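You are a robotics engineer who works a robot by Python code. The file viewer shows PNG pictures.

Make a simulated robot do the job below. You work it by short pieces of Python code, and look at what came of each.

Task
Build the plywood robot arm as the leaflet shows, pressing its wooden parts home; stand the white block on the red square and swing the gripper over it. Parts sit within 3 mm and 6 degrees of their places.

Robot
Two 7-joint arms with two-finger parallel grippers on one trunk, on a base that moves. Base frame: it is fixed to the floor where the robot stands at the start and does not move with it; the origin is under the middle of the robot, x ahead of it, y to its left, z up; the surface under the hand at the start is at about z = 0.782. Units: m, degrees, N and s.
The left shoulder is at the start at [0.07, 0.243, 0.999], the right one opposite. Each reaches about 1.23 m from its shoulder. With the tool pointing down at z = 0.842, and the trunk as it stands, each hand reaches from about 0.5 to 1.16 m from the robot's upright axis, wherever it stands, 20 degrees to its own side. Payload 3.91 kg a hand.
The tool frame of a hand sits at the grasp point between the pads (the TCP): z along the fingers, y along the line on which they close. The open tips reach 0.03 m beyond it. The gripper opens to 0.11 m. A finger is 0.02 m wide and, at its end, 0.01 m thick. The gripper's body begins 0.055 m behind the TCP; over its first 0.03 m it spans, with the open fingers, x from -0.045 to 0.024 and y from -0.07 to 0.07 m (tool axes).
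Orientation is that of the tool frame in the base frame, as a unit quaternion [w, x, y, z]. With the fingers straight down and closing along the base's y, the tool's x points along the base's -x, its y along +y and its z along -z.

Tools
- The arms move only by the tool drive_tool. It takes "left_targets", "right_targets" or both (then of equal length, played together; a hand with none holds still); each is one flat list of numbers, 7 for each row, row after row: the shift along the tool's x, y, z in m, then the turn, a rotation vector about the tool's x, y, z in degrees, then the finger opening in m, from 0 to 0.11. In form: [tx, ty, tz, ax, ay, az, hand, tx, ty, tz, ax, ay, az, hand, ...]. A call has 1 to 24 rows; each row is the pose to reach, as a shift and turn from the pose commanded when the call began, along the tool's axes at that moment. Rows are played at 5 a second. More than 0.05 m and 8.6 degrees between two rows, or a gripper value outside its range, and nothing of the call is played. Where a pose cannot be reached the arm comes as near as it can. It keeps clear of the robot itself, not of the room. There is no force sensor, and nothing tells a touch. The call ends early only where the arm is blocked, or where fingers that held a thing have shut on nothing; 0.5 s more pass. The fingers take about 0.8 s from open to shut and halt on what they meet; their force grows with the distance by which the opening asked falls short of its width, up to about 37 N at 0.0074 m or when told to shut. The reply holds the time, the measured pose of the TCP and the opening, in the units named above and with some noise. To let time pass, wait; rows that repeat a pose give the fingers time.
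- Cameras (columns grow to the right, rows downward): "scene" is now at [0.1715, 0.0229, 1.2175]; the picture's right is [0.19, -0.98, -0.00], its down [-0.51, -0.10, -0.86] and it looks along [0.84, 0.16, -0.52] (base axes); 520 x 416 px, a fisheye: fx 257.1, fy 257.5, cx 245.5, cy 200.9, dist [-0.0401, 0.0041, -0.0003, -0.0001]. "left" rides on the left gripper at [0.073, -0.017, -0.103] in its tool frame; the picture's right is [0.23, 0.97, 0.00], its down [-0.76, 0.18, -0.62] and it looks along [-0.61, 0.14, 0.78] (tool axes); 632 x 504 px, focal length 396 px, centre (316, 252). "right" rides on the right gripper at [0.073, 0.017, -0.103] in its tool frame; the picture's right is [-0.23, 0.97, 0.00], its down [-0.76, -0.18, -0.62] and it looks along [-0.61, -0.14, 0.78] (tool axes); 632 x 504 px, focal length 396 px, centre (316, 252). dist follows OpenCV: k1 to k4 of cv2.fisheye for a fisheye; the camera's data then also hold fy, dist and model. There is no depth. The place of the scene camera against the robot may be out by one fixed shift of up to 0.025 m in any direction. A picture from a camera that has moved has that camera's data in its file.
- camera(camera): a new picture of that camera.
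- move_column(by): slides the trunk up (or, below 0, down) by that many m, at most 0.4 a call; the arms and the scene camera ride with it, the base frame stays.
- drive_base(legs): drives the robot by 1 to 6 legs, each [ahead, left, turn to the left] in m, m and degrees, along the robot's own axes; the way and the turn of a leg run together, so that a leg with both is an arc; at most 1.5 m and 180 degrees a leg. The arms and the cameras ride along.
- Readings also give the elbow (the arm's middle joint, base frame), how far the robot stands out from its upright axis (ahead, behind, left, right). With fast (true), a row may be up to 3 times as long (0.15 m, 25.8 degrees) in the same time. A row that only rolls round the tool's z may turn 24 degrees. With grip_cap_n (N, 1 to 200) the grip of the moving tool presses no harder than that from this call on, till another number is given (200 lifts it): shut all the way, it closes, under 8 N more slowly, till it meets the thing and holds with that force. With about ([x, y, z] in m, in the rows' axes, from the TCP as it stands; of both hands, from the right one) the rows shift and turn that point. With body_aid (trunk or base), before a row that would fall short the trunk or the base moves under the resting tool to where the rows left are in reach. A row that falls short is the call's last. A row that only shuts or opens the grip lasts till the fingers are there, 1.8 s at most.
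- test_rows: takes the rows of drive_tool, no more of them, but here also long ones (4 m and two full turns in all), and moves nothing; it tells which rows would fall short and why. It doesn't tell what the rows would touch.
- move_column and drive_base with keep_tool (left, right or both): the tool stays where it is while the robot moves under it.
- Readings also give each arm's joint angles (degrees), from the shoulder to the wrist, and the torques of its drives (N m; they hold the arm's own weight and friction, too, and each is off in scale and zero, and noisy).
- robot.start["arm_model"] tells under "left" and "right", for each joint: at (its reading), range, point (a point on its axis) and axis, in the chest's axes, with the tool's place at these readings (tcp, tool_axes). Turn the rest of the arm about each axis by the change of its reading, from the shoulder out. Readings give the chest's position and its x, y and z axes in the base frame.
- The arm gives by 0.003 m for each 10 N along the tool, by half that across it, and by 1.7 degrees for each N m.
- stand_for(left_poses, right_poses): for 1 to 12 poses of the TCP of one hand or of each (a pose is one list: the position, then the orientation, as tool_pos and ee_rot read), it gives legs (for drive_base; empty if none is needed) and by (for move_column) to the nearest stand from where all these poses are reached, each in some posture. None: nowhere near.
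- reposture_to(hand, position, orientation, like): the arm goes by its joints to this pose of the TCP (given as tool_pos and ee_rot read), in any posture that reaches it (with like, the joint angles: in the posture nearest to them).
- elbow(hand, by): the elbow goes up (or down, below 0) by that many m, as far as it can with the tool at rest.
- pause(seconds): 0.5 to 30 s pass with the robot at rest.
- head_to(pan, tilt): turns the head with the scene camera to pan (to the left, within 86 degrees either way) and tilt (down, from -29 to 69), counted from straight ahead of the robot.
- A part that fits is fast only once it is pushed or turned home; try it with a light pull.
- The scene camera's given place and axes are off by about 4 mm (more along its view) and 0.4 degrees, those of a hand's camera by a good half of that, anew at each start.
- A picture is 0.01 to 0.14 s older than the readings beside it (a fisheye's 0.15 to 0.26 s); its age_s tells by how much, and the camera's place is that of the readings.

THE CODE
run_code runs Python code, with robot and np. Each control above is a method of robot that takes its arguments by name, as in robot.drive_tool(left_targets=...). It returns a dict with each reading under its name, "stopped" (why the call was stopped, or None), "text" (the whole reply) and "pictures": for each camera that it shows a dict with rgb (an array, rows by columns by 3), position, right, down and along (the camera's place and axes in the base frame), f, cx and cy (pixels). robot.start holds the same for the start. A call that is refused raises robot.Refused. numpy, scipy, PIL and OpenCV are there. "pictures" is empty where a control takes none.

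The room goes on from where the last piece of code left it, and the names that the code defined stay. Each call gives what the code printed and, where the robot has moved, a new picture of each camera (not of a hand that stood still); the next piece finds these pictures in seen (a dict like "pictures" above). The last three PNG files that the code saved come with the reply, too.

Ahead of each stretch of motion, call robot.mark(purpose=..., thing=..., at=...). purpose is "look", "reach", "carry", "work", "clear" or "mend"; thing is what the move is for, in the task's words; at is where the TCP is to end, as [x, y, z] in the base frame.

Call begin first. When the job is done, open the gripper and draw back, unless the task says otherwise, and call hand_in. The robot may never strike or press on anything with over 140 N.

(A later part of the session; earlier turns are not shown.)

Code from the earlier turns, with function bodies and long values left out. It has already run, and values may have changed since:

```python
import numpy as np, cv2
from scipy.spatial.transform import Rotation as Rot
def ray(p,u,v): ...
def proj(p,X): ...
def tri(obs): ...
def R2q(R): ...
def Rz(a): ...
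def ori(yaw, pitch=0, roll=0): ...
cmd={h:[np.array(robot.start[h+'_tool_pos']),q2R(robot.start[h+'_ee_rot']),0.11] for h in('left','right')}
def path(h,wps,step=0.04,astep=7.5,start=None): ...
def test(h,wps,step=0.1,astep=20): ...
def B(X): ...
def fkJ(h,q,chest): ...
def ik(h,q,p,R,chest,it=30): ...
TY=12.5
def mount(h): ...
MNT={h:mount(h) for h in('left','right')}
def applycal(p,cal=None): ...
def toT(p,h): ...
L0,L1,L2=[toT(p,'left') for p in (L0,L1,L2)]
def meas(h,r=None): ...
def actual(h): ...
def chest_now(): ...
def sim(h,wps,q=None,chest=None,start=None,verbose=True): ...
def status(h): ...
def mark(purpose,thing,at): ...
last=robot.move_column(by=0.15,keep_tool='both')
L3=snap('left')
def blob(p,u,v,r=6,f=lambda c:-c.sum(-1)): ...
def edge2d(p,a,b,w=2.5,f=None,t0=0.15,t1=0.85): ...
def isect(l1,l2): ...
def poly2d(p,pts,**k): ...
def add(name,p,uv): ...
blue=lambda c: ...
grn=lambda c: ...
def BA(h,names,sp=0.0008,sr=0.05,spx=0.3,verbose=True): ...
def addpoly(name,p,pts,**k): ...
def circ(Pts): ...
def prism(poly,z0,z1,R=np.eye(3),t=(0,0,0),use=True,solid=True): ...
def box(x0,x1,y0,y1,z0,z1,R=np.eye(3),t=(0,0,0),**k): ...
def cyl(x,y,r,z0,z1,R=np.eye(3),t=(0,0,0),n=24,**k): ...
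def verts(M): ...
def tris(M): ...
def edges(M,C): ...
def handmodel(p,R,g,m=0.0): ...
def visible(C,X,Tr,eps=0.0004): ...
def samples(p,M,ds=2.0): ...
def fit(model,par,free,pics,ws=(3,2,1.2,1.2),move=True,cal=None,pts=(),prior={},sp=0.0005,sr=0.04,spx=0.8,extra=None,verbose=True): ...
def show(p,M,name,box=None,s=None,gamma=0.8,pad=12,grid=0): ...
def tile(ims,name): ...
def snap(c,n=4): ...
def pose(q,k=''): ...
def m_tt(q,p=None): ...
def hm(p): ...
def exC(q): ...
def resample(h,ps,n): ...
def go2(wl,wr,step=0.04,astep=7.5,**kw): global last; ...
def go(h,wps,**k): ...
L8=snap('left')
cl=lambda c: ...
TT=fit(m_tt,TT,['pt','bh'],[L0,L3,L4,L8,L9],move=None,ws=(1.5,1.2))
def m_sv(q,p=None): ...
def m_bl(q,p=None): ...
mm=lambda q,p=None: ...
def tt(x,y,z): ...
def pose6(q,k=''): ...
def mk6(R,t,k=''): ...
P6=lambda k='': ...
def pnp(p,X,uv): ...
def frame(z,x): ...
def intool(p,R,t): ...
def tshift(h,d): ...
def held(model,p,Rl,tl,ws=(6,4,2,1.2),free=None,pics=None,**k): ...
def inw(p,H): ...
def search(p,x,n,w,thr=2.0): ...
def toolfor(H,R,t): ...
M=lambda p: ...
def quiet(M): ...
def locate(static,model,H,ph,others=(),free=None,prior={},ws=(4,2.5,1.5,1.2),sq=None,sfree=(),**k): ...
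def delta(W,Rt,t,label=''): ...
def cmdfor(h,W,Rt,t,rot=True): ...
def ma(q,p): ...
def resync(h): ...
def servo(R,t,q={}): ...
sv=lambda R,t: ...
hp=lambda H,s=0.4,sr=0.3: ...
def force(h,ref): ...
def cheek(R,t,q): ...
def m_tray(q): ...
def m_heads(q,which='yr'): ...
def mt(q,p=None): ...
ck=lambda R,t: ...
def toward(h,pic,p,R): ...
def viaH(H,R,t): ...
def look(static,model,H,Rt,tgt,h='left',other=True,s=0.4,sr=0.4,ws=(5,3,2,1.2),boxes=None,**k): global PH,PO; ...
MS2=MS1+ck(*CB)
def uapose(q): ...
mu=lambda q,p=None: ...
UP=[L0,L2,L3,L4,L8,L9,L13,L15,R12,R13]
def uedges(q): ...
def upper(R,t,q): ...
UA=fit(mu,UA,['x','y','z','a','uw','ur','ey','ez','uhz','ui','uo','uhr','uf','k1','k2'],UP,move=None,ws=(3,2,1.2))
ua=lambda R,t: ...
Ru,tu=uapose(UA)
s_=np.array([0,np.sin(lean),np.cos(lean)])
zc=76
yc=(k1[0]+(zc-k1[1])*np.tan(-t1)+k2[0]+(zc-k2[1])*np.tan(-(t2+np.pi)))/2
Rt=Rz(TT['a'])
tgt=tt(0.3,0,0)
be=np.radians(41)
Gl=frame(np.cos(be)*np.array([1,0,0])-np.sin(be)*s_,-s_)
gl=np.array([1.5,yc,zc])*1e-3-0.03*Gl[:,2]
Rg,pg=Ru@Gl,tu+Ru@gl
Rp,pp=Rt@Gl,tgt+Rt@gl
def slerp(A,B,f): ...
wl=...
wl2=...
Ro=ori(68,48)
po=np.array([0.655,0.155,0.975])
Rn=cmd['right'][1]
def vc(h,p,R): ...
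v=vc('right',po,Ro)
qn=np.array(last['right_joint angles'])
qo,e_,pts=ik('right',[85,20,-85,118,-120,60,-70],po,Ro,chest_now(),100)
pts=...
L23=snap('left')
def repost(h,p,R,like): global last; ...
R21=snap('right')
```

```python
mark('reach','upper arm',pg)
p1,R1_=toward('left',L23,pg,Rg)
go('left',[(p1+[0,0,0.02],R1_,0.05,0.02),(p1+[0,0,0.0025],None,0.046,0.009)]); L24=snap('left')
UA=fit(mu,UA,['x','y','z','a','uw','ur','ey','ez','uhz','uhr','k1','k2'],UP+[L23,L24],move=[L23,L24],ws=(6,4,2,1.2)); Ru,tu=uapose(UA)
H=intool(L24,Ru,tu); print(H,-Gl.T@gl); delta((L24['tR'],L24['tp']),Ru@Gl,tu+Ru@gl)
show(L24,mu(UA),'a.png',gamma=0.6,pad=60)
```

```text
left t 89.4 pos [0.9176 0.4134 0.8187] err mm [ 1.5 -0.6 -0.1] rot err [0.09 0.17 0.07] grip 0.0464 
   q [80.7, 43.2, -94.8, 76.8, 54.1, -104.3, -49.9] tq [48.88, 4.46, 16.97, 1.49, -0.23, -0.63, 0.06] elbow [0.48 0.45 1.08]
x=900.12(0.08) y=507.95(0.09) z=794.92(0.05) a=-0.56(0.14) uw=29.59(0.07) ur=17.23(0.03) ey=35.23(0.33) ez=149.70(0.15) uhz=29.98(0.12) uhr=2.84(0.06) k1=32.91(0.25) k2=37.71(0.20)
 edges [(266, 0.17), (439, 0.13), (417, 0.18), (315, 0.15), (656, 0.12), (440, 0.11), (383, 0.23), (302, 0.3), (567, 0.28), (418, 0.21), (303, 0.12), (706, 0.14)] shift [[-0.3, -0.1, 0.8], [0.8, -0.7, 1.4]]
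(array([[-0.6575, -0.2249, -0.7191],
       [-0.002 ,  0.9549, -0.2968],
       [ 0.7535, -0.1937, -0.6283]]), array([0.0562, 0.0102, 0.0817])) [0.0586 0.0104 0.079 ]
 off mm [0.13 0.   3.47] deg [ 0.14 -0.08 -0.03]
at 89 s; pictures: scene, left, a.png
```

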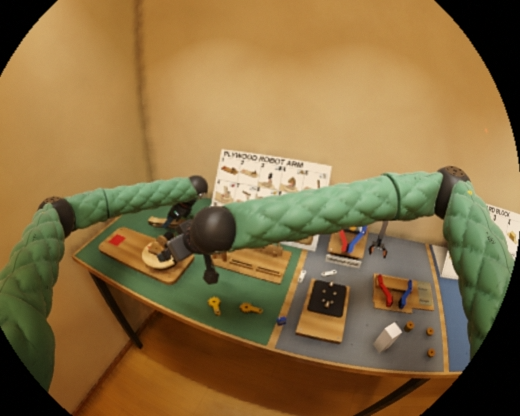

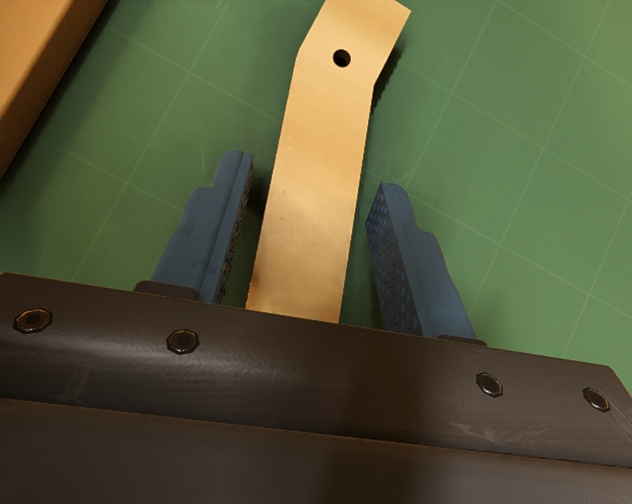

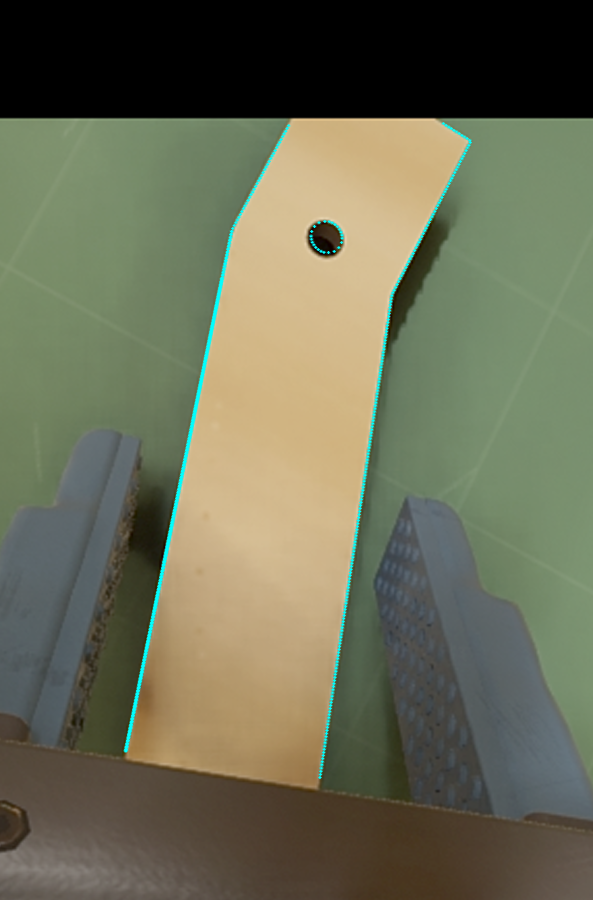

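```python
go('left',[(cmd['left'][0]+[0,0,-0.0035],None,None),(None,None,0.0)],quiet=True); print(last['left_grip_width'])
L25=snap('left')
H=(H[0],H[1]+H[0]@np.array([-0.0035,0,0]))
pr=lambda H,s=0.5,sr=0.3:{k[1:]:v for k,v in hp(H,s,sr).items()}
H=held(ua,L25,*H,prior=pr(H,1.0,0.3),ws=(5,3,2,1.2)); print(H)
ph,Rh=toolfor(H,Rt,tgt+[0,0,0.061])
mark('carry','upper arm',toolfor(H,Rt,tgt)[0])
w=[(cmd['left'][0]+[0,0,0.02],None,None,0.01),(cmd['left'][0]+[-0.01,0.01,0.08],None,None,0.025),((0.82,0.43,0.99),slerp(cmd['left'][1],Rh,0.45),None),(ph+[0,0.012,0.022],Rh,None),(ph,None,None,0.01)]
for p,R,g in path('left',w,0.03,6.5)[::2]:
    V=verts(ua(R@H[0],p+R@H[1])); print(p.round(3),'foot',(p+R@H[1]).round(3),'minz %.3f'%V[:,2].min(),'cam',(p+R@MNT['left'][0]).round(3))
test('left',w)
```

```text
0.0308
x=59.48(0.17) y=10.63(0.06) z=79.42(0.29) rx=-0.13(0.10) ry=0.06(0.24) rz=-0.24(0.10)
 edges [(357, 0.12)] shift []
(array([[-0.6567, -0.221 , -0.7211],
       [ 0.0026,  0.9554, -0.2952],
       [ 0.7542, -0.1957, -0.6268]]), array([0.0595, 0.0106, 0.0794]))
[0.916 0.414 0.825] foot [0.898 0.51  0.804] minz 0.793 cam [0.903 0.397 0.951]
[0.913 0.417 0.855] foot [0.895 0.513 0.834] minz 0.823 cam [0.899 0.4   0.981]
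[0.906 0.424 0.895] foot [0.888 0.52  0.874] minz 0.863 cam [0.893 0.407 1.021]
[0.887 0.425 0.916] foot [0.861 0.515 0.881] minz 0.868 cam [0.86  0.421 1.041]
[0.868 0.427 0.937] foot [0.837 0.508 0.889] minz 0.875 cam [0.826 0.433 1.058]
[0.849 0.428 0.958] foot [0.815 0.499 0.896] minz 0.882 cam [0.791 0.443 1.071]
[0.83  0.429 0.979] foot [0.796 0.488 0.906] minz 0.892 cam [0.757 0.45  1.082]
[0.81  0.422 0.992] foot [0.78  0.467 0.908] minz 0.896 cam [0.724 0.444 1.083]
[0.79  0.406 0.996] foot [0.767 0.436 0.905] minz 0.894 cam [0.691 0.427 1.073]
[0.771 0.389 1.001] foot [0.755 0.406 0.904] minz 0.895 cam [0.661 0.407 1.063]
[0.751 0.373 1.005] foot [0.746 0.377 0.905] minz 0.899 cam [0.633 0.383 1.051]
[0.731 0.357 1.009] foot [0.739 0.348 0.91 ] minz 0.907 cam [0.608 0.357 1.041]
[0.712 0.341 1.014] foot [0.733 0.322 0.918] minz 0.918 cam [0.586 0.329 1.031]
[0.712 0.333 0.999] foot [0.733 0.314 0.903] minz 0.903 cam [0.586 0.321 1.016]
every row is in reach
at 91 s; pictures: scene, left
```

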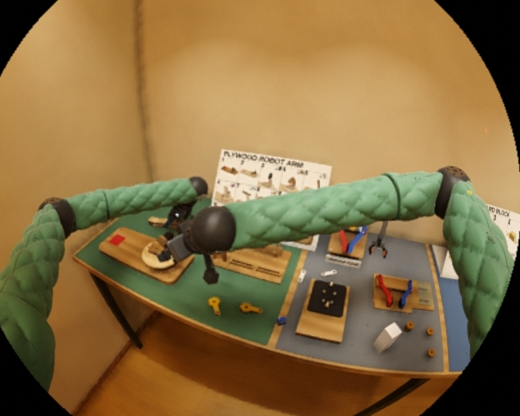

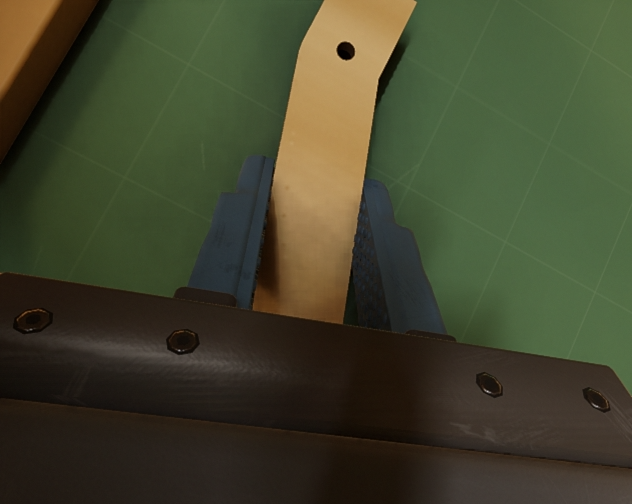

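```python
w[2]=((0.82,0.43,1.0),w[2][1],None)
go('left',w,step=0.03,astep=6.5); tq0=last['left_joint torques']
H,W=look(MS2,ua,H,Rt,tgt,s=0.6,sr=0.6,ws=(6,4,3,2,1.2))
```

```text
left t 97.1 pos [0.7133 0.3253 0.9913] err mm [ 1.5 -3.3 -0.3] rot err [ 0.37  0.13 -0.21] grip 0.0308 
   q [63.2, 85.6, -66.2, 127.1, 67.3, -40.4, 46.5] tq [20.36, 16.3, 17.29, 1.38, 0.1, 0.41, 0.02] elbow [0.11 0.57 1.13]
hx=58.98(0.11) hy=10.77(0.06) hz=80.12(0.21) hrx=-0.09(0.11) hry=-0.07(0.12) hrz=-0.03(0.10)
 edges [(435, 0.18), (1157, 0.26)] shift [[-1.9, 0.7, 0.8], [1.1, 0.3, 0.4]]
 off mm [ 0.45 -2.   61.49] deg [ 0.38  0.13 -0.13]
at 97 s; pictures: scene, left, a.png
```

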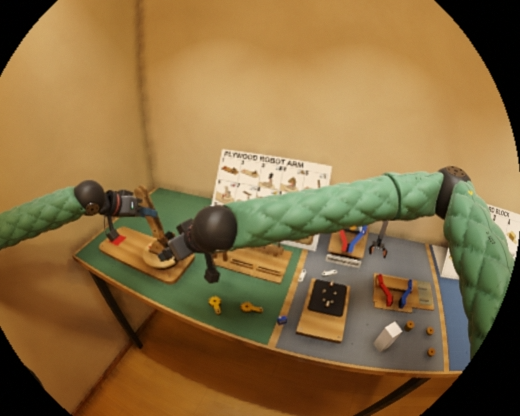

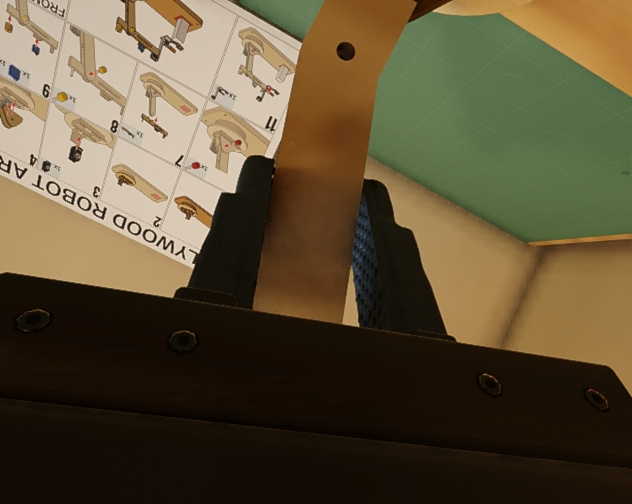

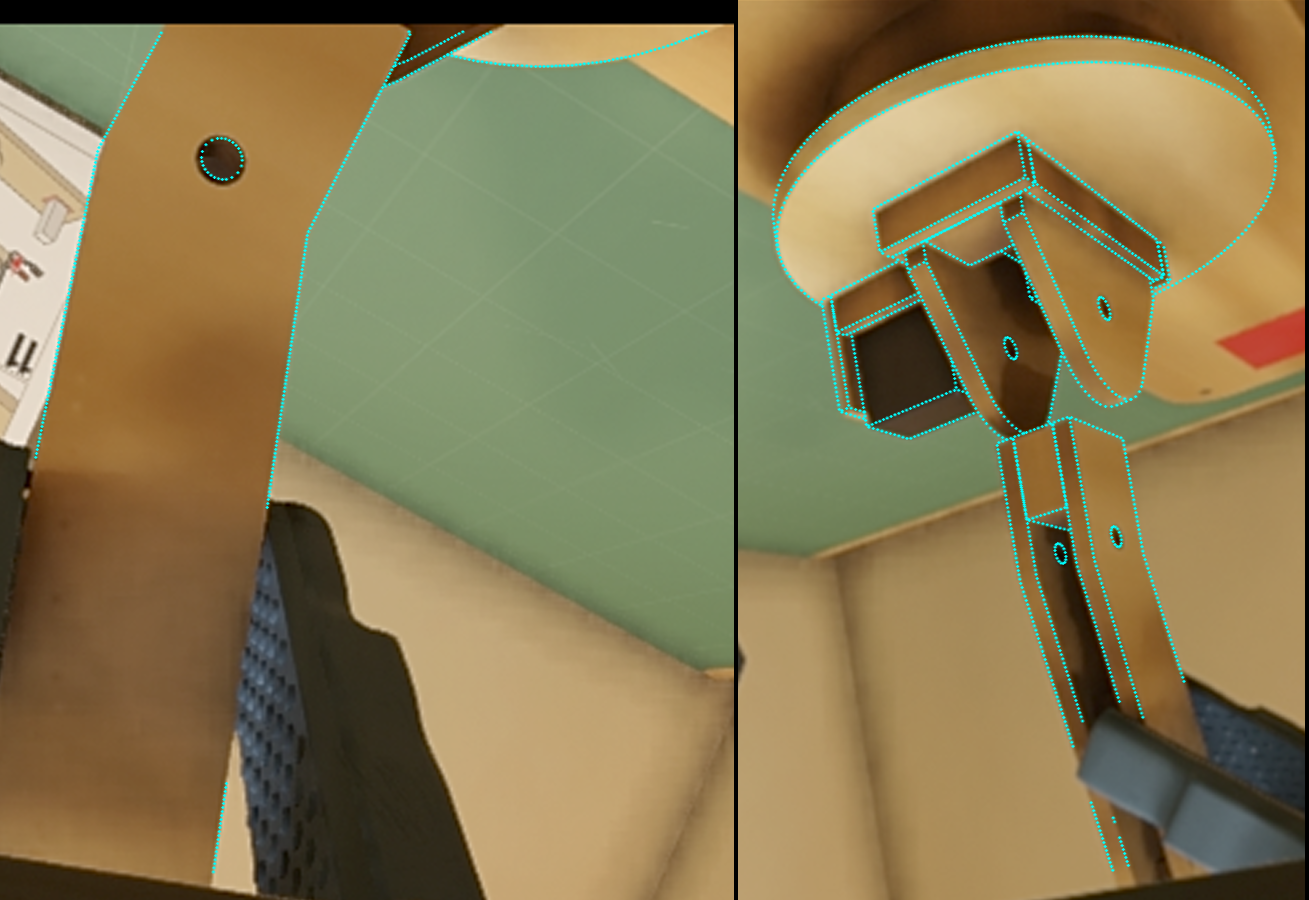

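```python
UA['uhr']=3.05
p1,R1_=cmdfor('left',W,Rt,tgt+[-0.0002,0,0.057])
go('left',[(p1,R1_,None,0.0025)])
H,W=look(MS2,ua,H,Rt,tgt,s=0.2,sr=0.2,ws=(6,4,3,2,1.2))
```

```text
left t 98.0 pos [0.7126 0.3292 0.9865] err mm [ 1.7 -2.  -0.5] rot err [ 0.19  0.1  -0.31] grip 0.0308 
   q [62.6, 86.0, -66.5, 126.8, 67.6, -39.1, 46.1] tq [20.0, 17.05, 17.28, 1.7, 0.08, 0.47, 0.04] elbow [0.11 0.58 1.13]
hx=59.00(0.09) hy=10.80(0.05) hz=80.15(0.15) hrx=0.01(0.09) hry=-0.02(0.09) hrz=0.08(0.08)
 edges [(456, 0.2), (1173, 0.27)] shift [[-1.4, 0.7, 1.7], [1.2, 0.4, 0.3]]
 off mm [-0.69  0.54 56.36] deg [-0.14 -0.05 -0.11]
at 98 s; pictures: scene, left, a.png
```

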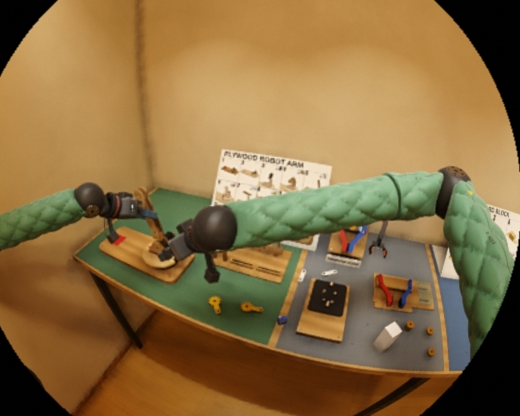

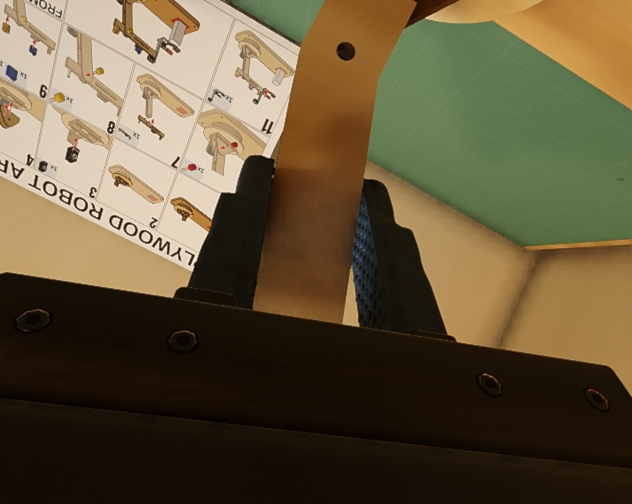

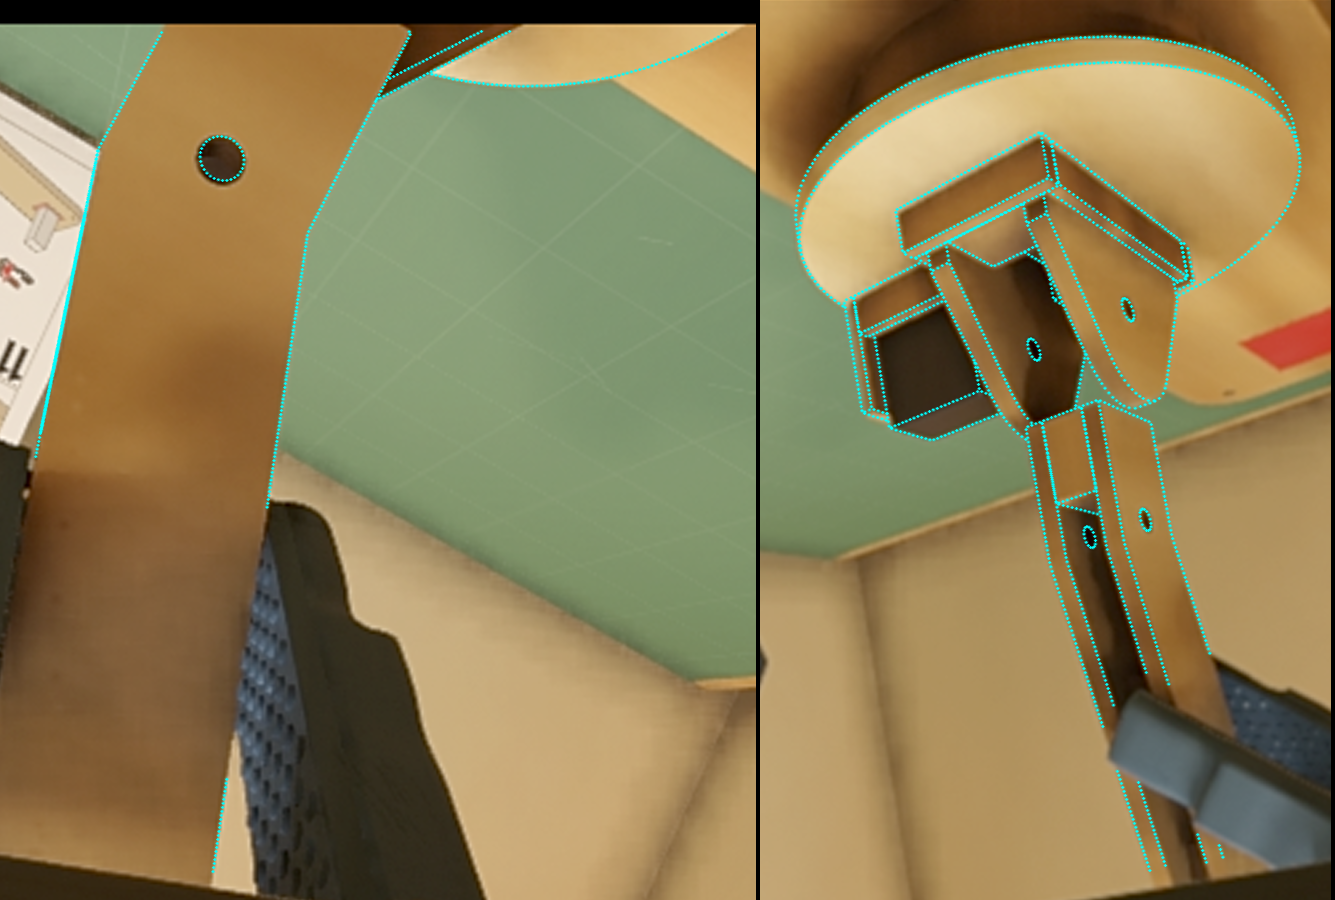

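```python
tq0=(np.array(tq0)+last['left_joint torques'])/2
p1=cmd['left'][0]+[0.0004,-0.0003,0]
go('left',[(p1+[0,0,-0.0003],None,None),(p1+[0,0,-0.0053],None,None,0.0025)],quiet=True)
F=force('left',tq0);print('F',F)
H,W=look(MS2,ua,H,Rt,tgt,s=0.2,sr=0.2,ws=(6,4,3,2,1.2))
if (W[1]-tgt)[2]<0.0535 and abs(F[2])<5:
    p1,R1_=cmdfor('left',W,Rt,tgt+[0,0,0.014],rot=False)
    go('left',[(p1,None,None,0.007)]); print('F',force('left',tq0))
    H,W=look(MS2,ua,H,Rt,tgt,s=0.2,sr=0.2,ws=(6,4,3,2,1.2))
```

```text
F [ 2.4  0.3 -0.8]
hx=58.98(0.08) hy=10.81(0.05) hz=80.20(0.15) hrx=0.01(0.09) hry=-0.03(0.09) hrz=0.02(0.08)
 edges [(488, 0.19), (1176, 0.27)] shift [[-1.0, 0.6, 1.5], [1.1, 0.3, 0.4]]
 off mm [-0.9   0.1  51.99] deg [-0.09 -0.21 -0.18]
left t 100.9 pos [0.7133 0.3272 0.9436] err mm [ 1.1 -3.5 -0.1] rot err [ 0.26  0.09 -0.4 ] grip 0.0308 
   q [59.3, 85.3, -68.0, 126.2, 62.5, -35.7, 48.4] tq [19.95, 19.0, 17.28, 2.54, 0.01, 0.51, 0.04] elbow [0.12 0.58 1.12]
F [ 3.5 -0.3 -2.2]
hx=59.18(0.11) hy=10.94(0.06) hz=79.52(0.13) hrx=-0.03(0.09) hry=-0.12(0.08) hrz=0.21(0.10)
 edges [(851, 0.3), (1227, 0.29)] shift [[-0.7, 0.7, 1.5], [1.1, 0.0, 0.6]]
 off mm [ 0.48 -0.3  14.38] deg [ 0.01 -0.26 -0.3 ]
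at 101 s; pictures: scene, left, a.png
```

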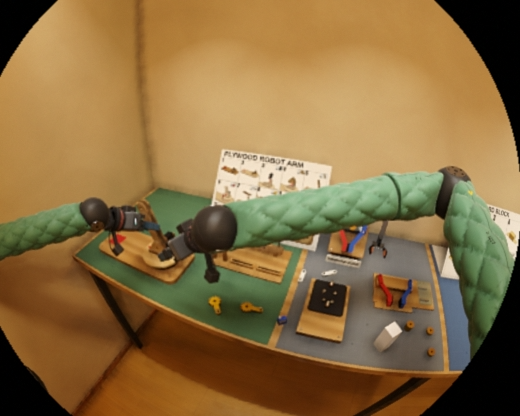

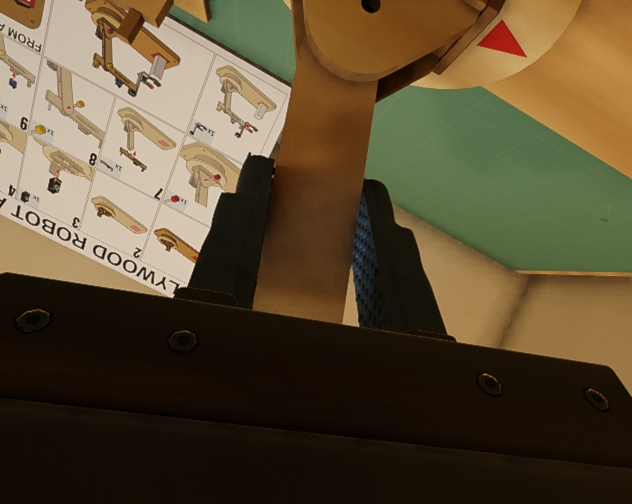

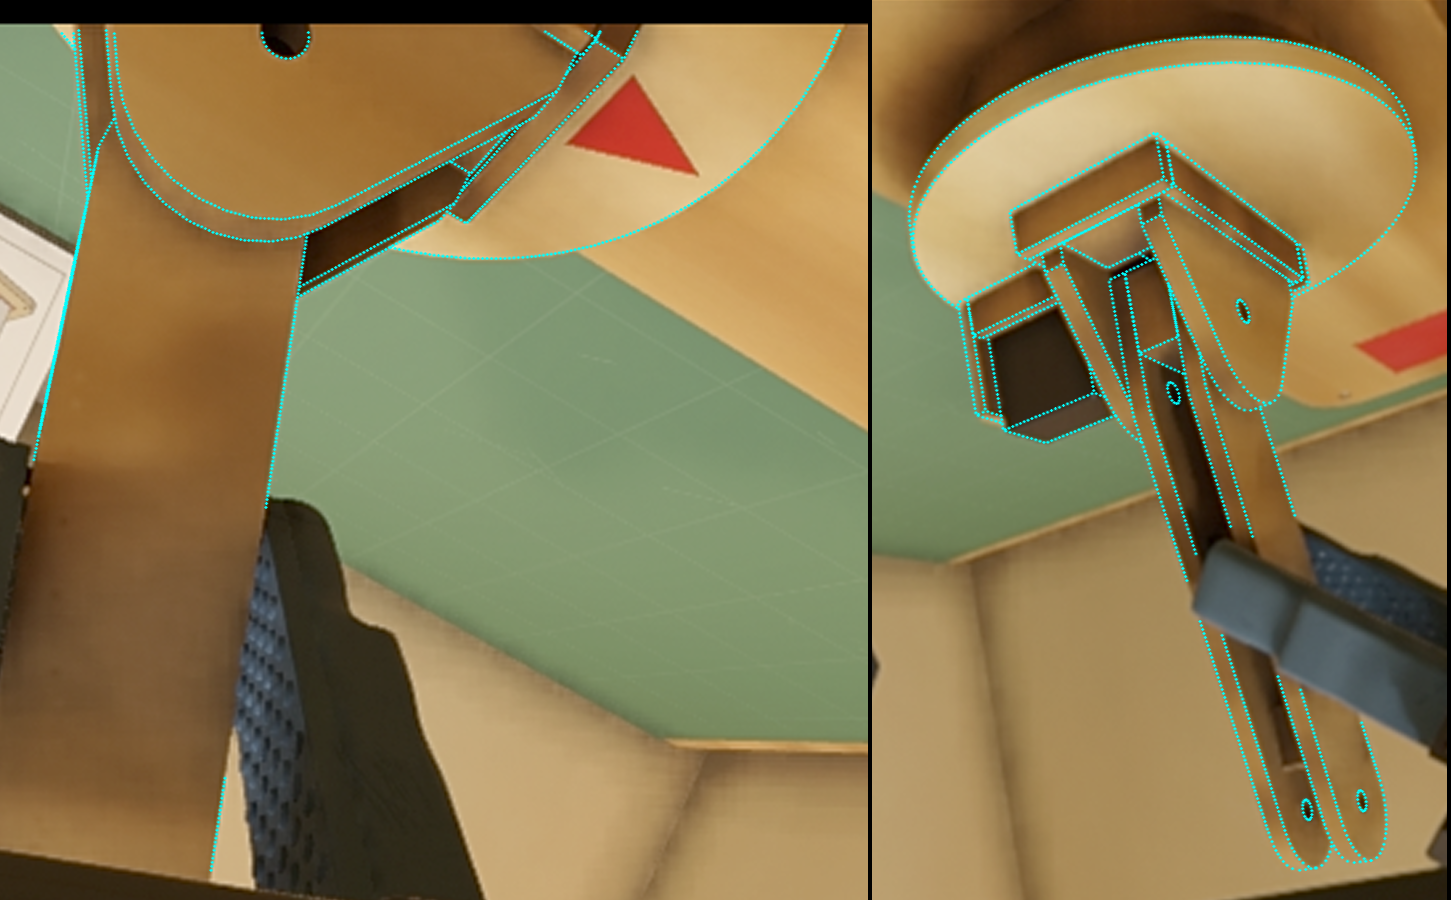

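```python
tq0=np.array(last['left_joint torques'])
p1,R1_=cmdfor('left',W,Rt,tgt)
go('left',[(p1+[0,0,0.013],R1_,None),(p1+[0,0,0.009],None,None,0.002),(p1+[0,0,0.005],None,None,0.002)]); print('F',force('left',tq0))
H,W=look(MS2,ua,H,Rt,tgt,s=0.2,sr=0.2,ws=(6,4,3,2,1.2))
```

```text
left t 102.1 pos [0.7134 0.3285 0.9345] err mm [ 1.4 -2.5  0. ] rot err [ 0.1   0.01 -0.19] grip 0.0308 
   q [58.5, 85.1, -68.3, 125.9, 60.9, -35.3, 49.7] tq [20.34, 19.32, 17.26, 2.81, 0.08, 0.44, 0.05] elbow [0.11 0.58 1.12]
F [ 1.3 -0.1 -0.4]
hx=59.33(0.11) hy=10.91(0.07) hz=79.23(0.12) hrx=0.03(0.09) hry=0.13(0.08) hrz=0.03(0.10)
 edges [(945, 0.32), (1206, 0.28)] shift [[-0.1, -0.2, 0.4], [1.0, 0.0, 0.6]]
 off mm [0.8  0.51 4.26] deg [-0.08  0.    0.09]
at 102 s; pictures: scene, left, a.png
```

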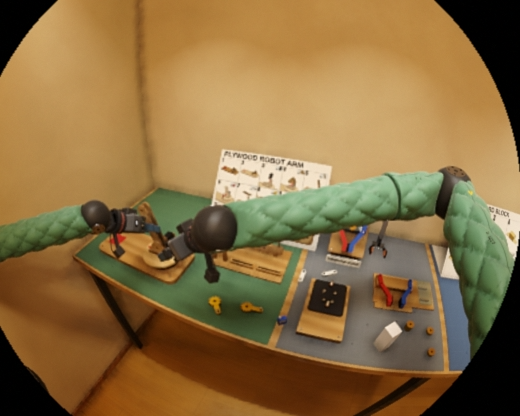

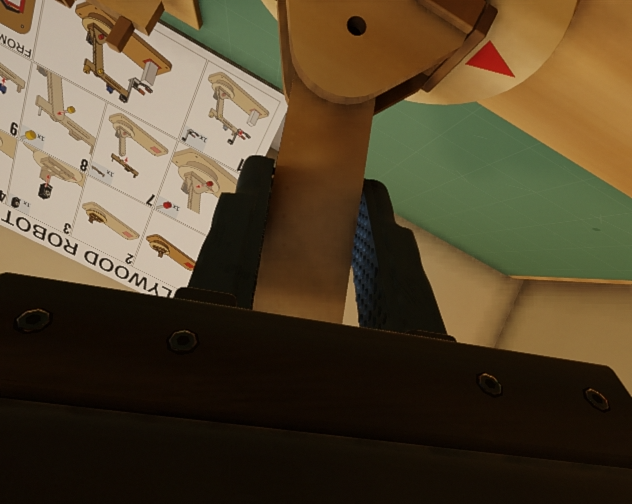

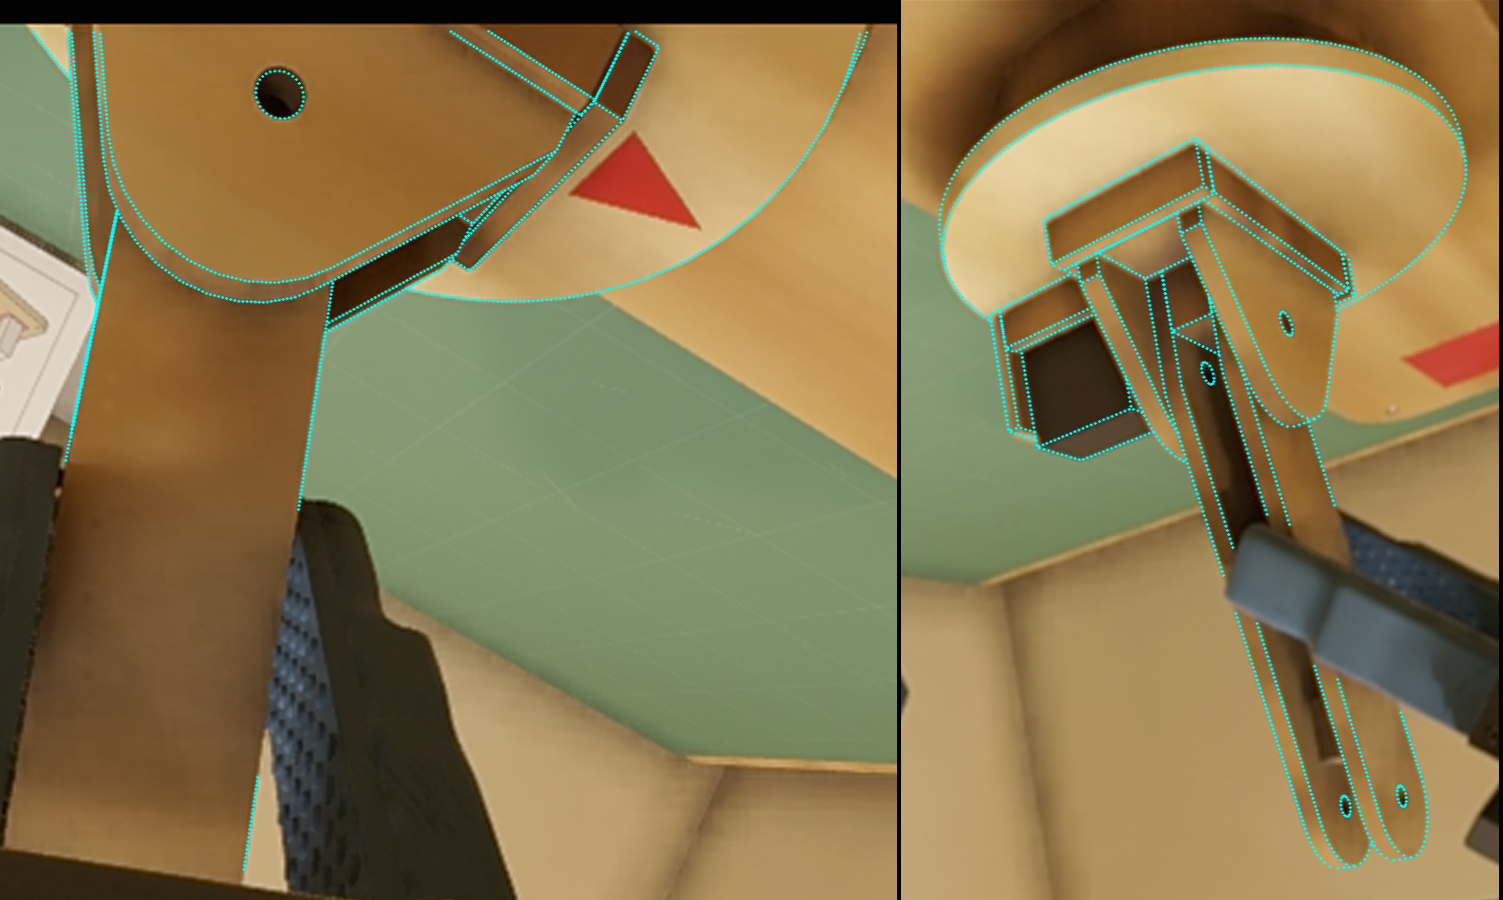

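```python
tq0=(tq0+last['left_joint torques'])/2
pz=cmd['left'][0]+[-0.0007,-0.0004,-0.0043]; mark('work','upper arm',pz)
go('left',[(pz+[0,0,0.002],None,None),(pz+[0,0,-0.003],None,None,0.0025)],quiet=True); print('F',force('left',tq0))
H,W=look(MS2,ua,H,Rt,tgt,s=0.3,sr=0.3,ws=(6,4,3,2,1.2))
```

```text
F [ 0.6 -2.7  5.8]
hx=59.35(0.14) hy=11.15(0.09) hz=79.17(0.15) hrx=-0.10(0.11) hry=-0.04(0.09) hrz=0.10(0.12)
 edges [(927, 0.28), (1194, 0.32)] shift [[0.1, 0.8, 0.9], [-0.1, 0.5, 1.4]]
 off mm [ 0.25  0.45 -0.71] deg [ 0.25 -0.26  0.09]
at 103 s; pictures: scene, left, a.png
```

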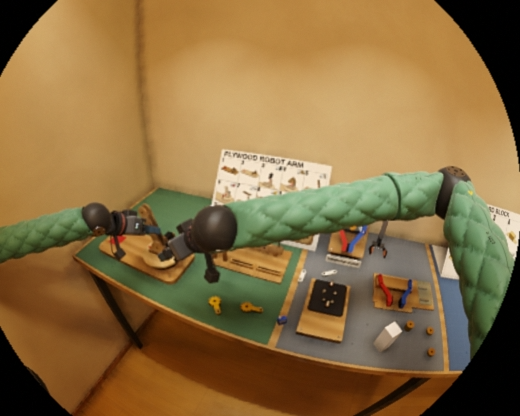

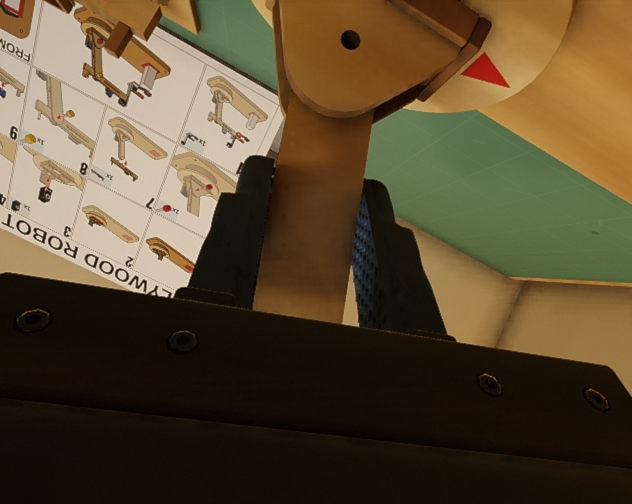

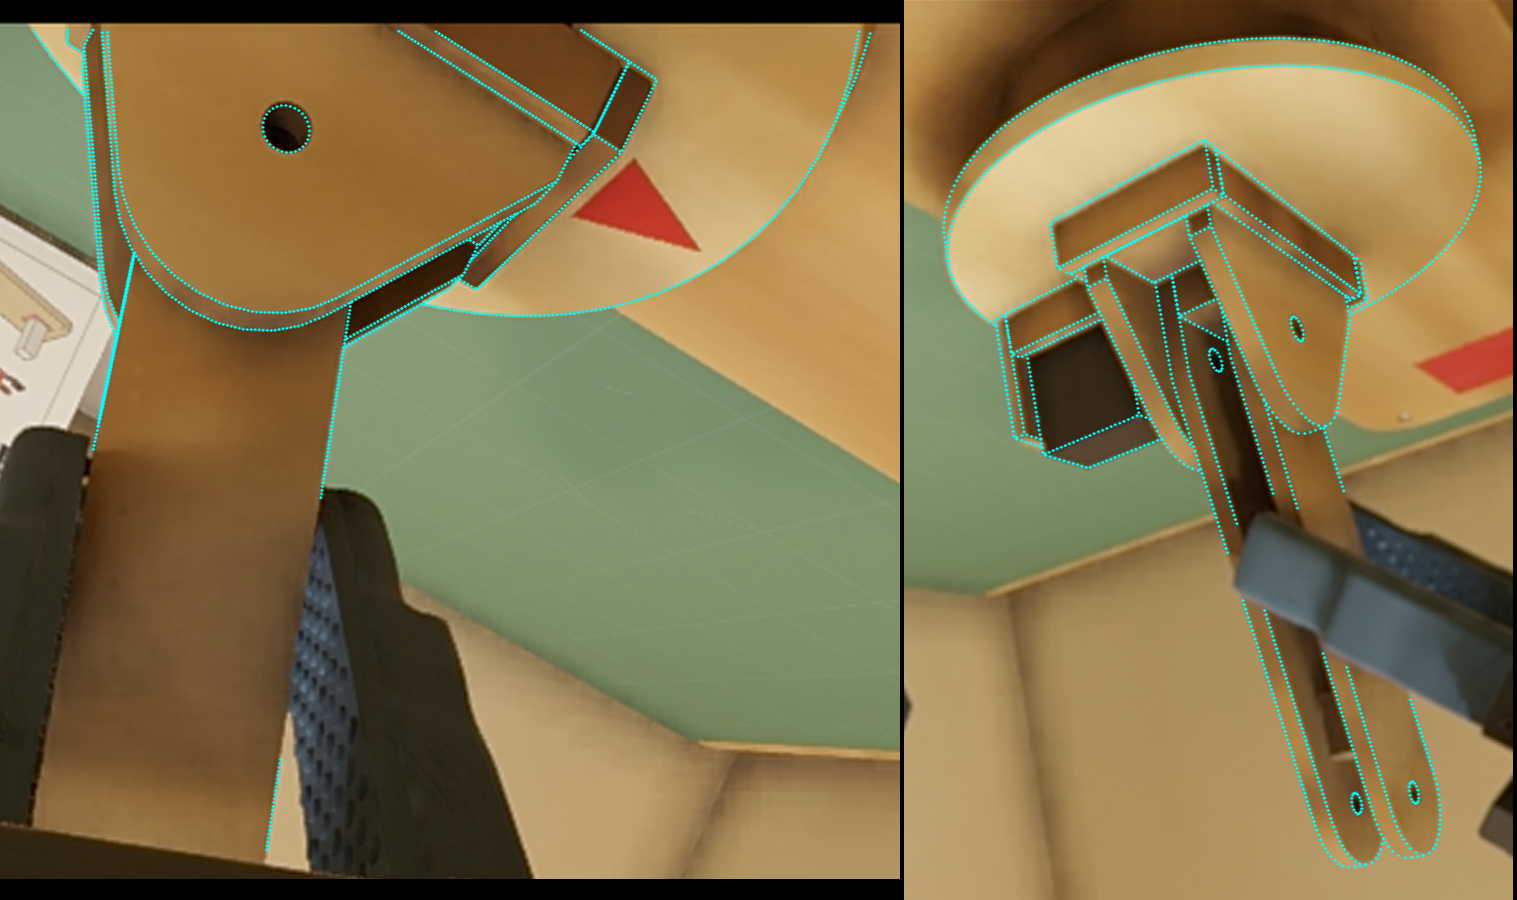

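```python
go('left',[(pz+[0.0005,-0.0002,-0.0075],None,None,0.0025)],quiet=True); print('F',force('left',tq0))
H,W=look(MS2,ua,H,Rt,tgt,s=0.5,sr=0.5,ws=(6,4,3,2,1.2))
go('left',[(pz+[0,0,0.0022],None,None,0.004)]); print('F',force('left',tq0))
H,W=look(MS2,ua,H,Rt,tgt,s=0.5,sr=0.5,ws=(6,4,3,2,1.2))
```

```text
F [-0.6 -1.5 17.8]
hx=59.50(0.15) hy=11.30(0.09) hz=79.00(0.16) hrx=-0.06(0.11) hry=0.15(0.09) hrz=0.08(0.13)
 edges [(929, 0.28), (1192, 0.31)] shift [[-0.1, 0.4, 0.9], [-0.0, 0.3, 1.5]]
 off mm [ 0.31  0.46 -0.76] deg [ 0.38 -0.32 -0.01]
left t 104.5 pos [0.7127 0.328  0.9297] err mm [ 1.4 -2.6 -2.7] rot err [ 0.53 -0.04 -0.43] grip 0.0308 
   q [58.0, 85.0, -68.3, 126.0, 60.1, -35.0, 49.8] tq [25.49, 20.8, 22.61, 1.69, -0.22, 2.01, 0.17] elbow [0.12 0.57 1.12]
F [-3.4 -0.4 -8.9]
hx=59.06(0.14) hy=11.43(0.09) hz=79.11(0.16) hrx=-0.08(0.12) hry=-0.24(0.09) hrz=0.01(0.13)
 edges [(921, 0.29), (1186, 0.3)] shift [[-0.2, 0.6, 0.9], [1.1, 0.7, 1.5]]
 off mm [ 0.18  0.47 -0.55] deg [ 0.6  -0.13 -0.02]
at 104 s; pictures: scene, a.png
```

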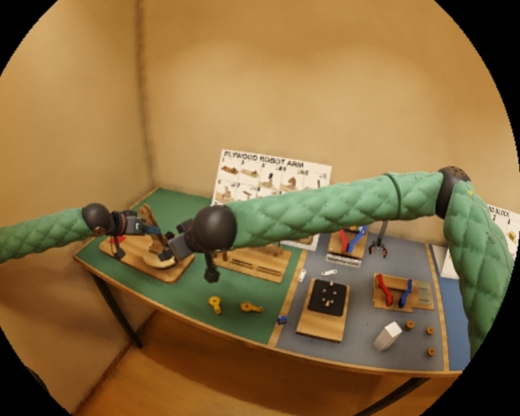

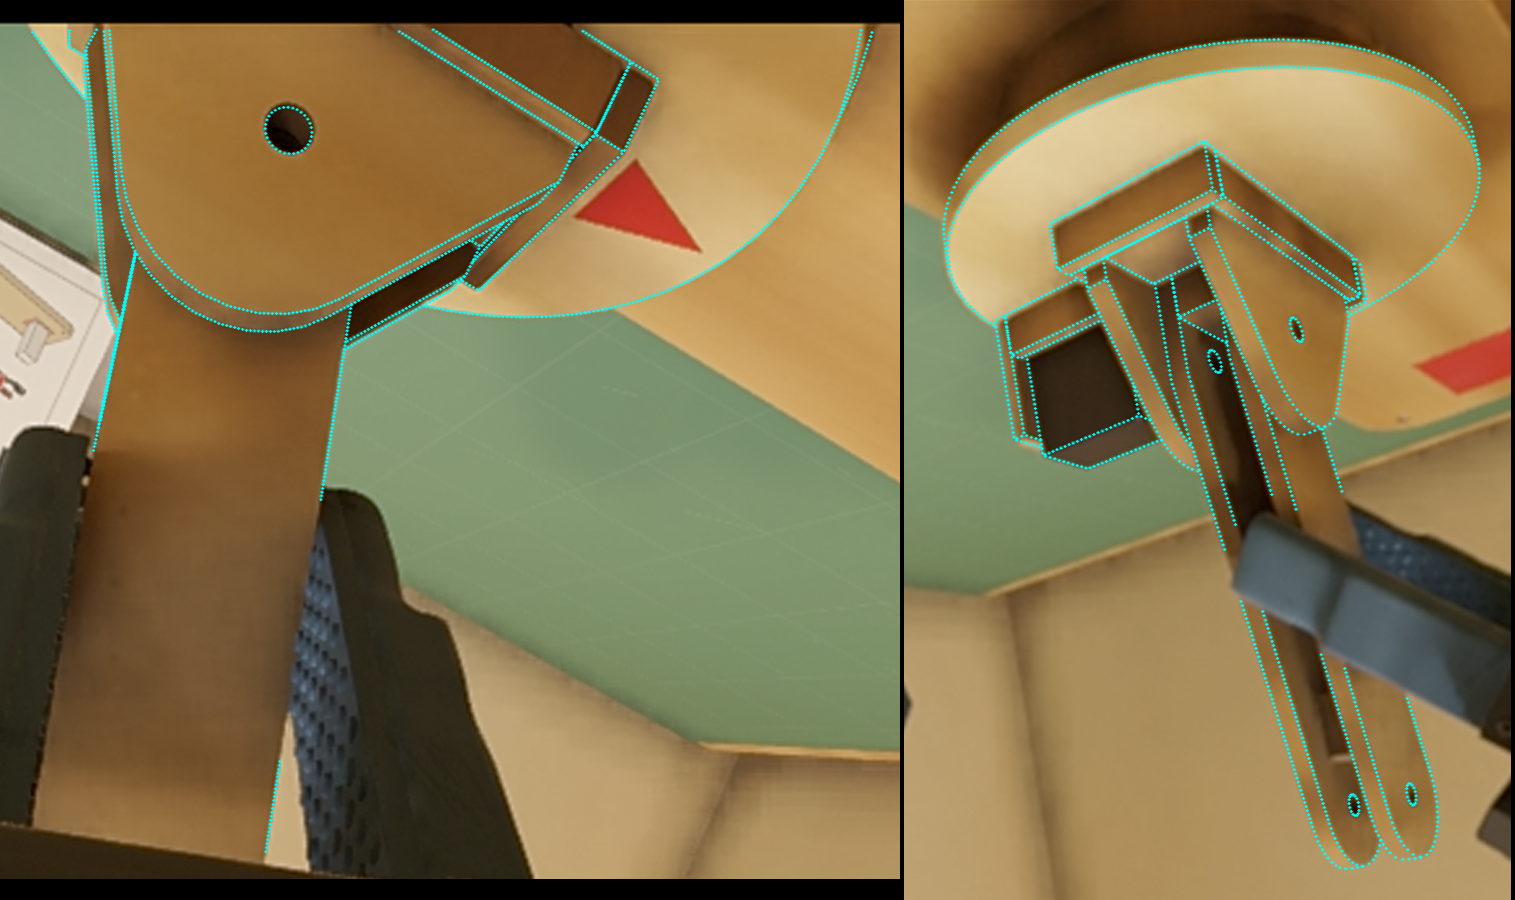

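```python
mark('clear','upper arm',tshift('left',(0,0,-45)))
go('left',[(None,None,0.05),(tshift('left',(0,0,-45)),None,None,0.023)]); L26=snap('left');R22=snap('right')
q=mk6(*W); q['a']=TT['a']
def m_all(q,extra=lambda:[]):
    D=Rz(q['a']-TT['a']); c=tt(0,0,0)
    return [dict(m,V=(m['V']-c)@D.T+c) for m in ASM]
ASM=MS2
q=fit(lambda q,p:m_all(q)+ua(*pose6(q)),q,P6()+['a'],[L26,R22],ws=(5,3,2,1.2)); UW=pose6(q); delta(UW,Rt,tt(0,0,0))
tile([show(p,m_all(q)+ua(*UW),None,gamma=0.7) for p in (L26,R22)],'a.png')
mark('reach','red pin',(0.835,0.155,0.868))
last=robot.move_column(by=0.17,keep_tool='right'); print(last['stopped'])
for h in cmd: resync(h); status(h)
```

```text
left t 106.4 pos [0.6792 0.3385 0.9625] err mm [ 1.8 -0.9  2. ] rot err [ 0.34 -0.08 -0.37] grip 0.0497 
   q [58.8, 90.0, -66.8, 129.0, 65.5, -34.8, 46.9] tq [16.87, 19.91, 16.77, 2.15, 0.16, 0.42, 0.05] elbow [0.08 0.57 1.14]
x=732.55(0.13) y=310.21(0.08) z=834.78(0.14) rx=-0.35(0.05) ry=0.16(0.08) rz=-0.13(0.11) a=-0.27(0.09)
 edges [(1160, 0.25), (1285, 0.29)] shift [[-0.4, -0.5, 0.3], [1.2, 0.7, 1.4]]
 off mm [ 0.27  0.21 -0.09] deg [ 0.24  0.03 -0.15]
None
left t 109.4 pos [0.6777 0.3372 1.1318] err mm [-0.7 -0.2 -0. ] rot err [0. 0. 0.] grip 0.0497 
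   q [62.3, 90.1, -70.3, 129.2, 65.4, -34.9, 47.1] tq [17.44, 18.18, 17.04, 2.28, 0.16, 0.37, 0.01] elbow [0.07 0.57 1.32]
right t 109.4 pos [0.6553 0.1562 0.9734] err mm [ 0.   0.7 -0.6] rot err [0. 0. 0.] grip 0.1005 
   q [81.0, 14.0, -106.2, 115.1, -151.5, 50.3, -111.4] tq [44.93, -1.4, 17.82, 5.36, -0.69, -0.14, 0.28] elbow [ 0.77 -0.44  1.22]
at 109 s; pictures: scene, left, a.png
```

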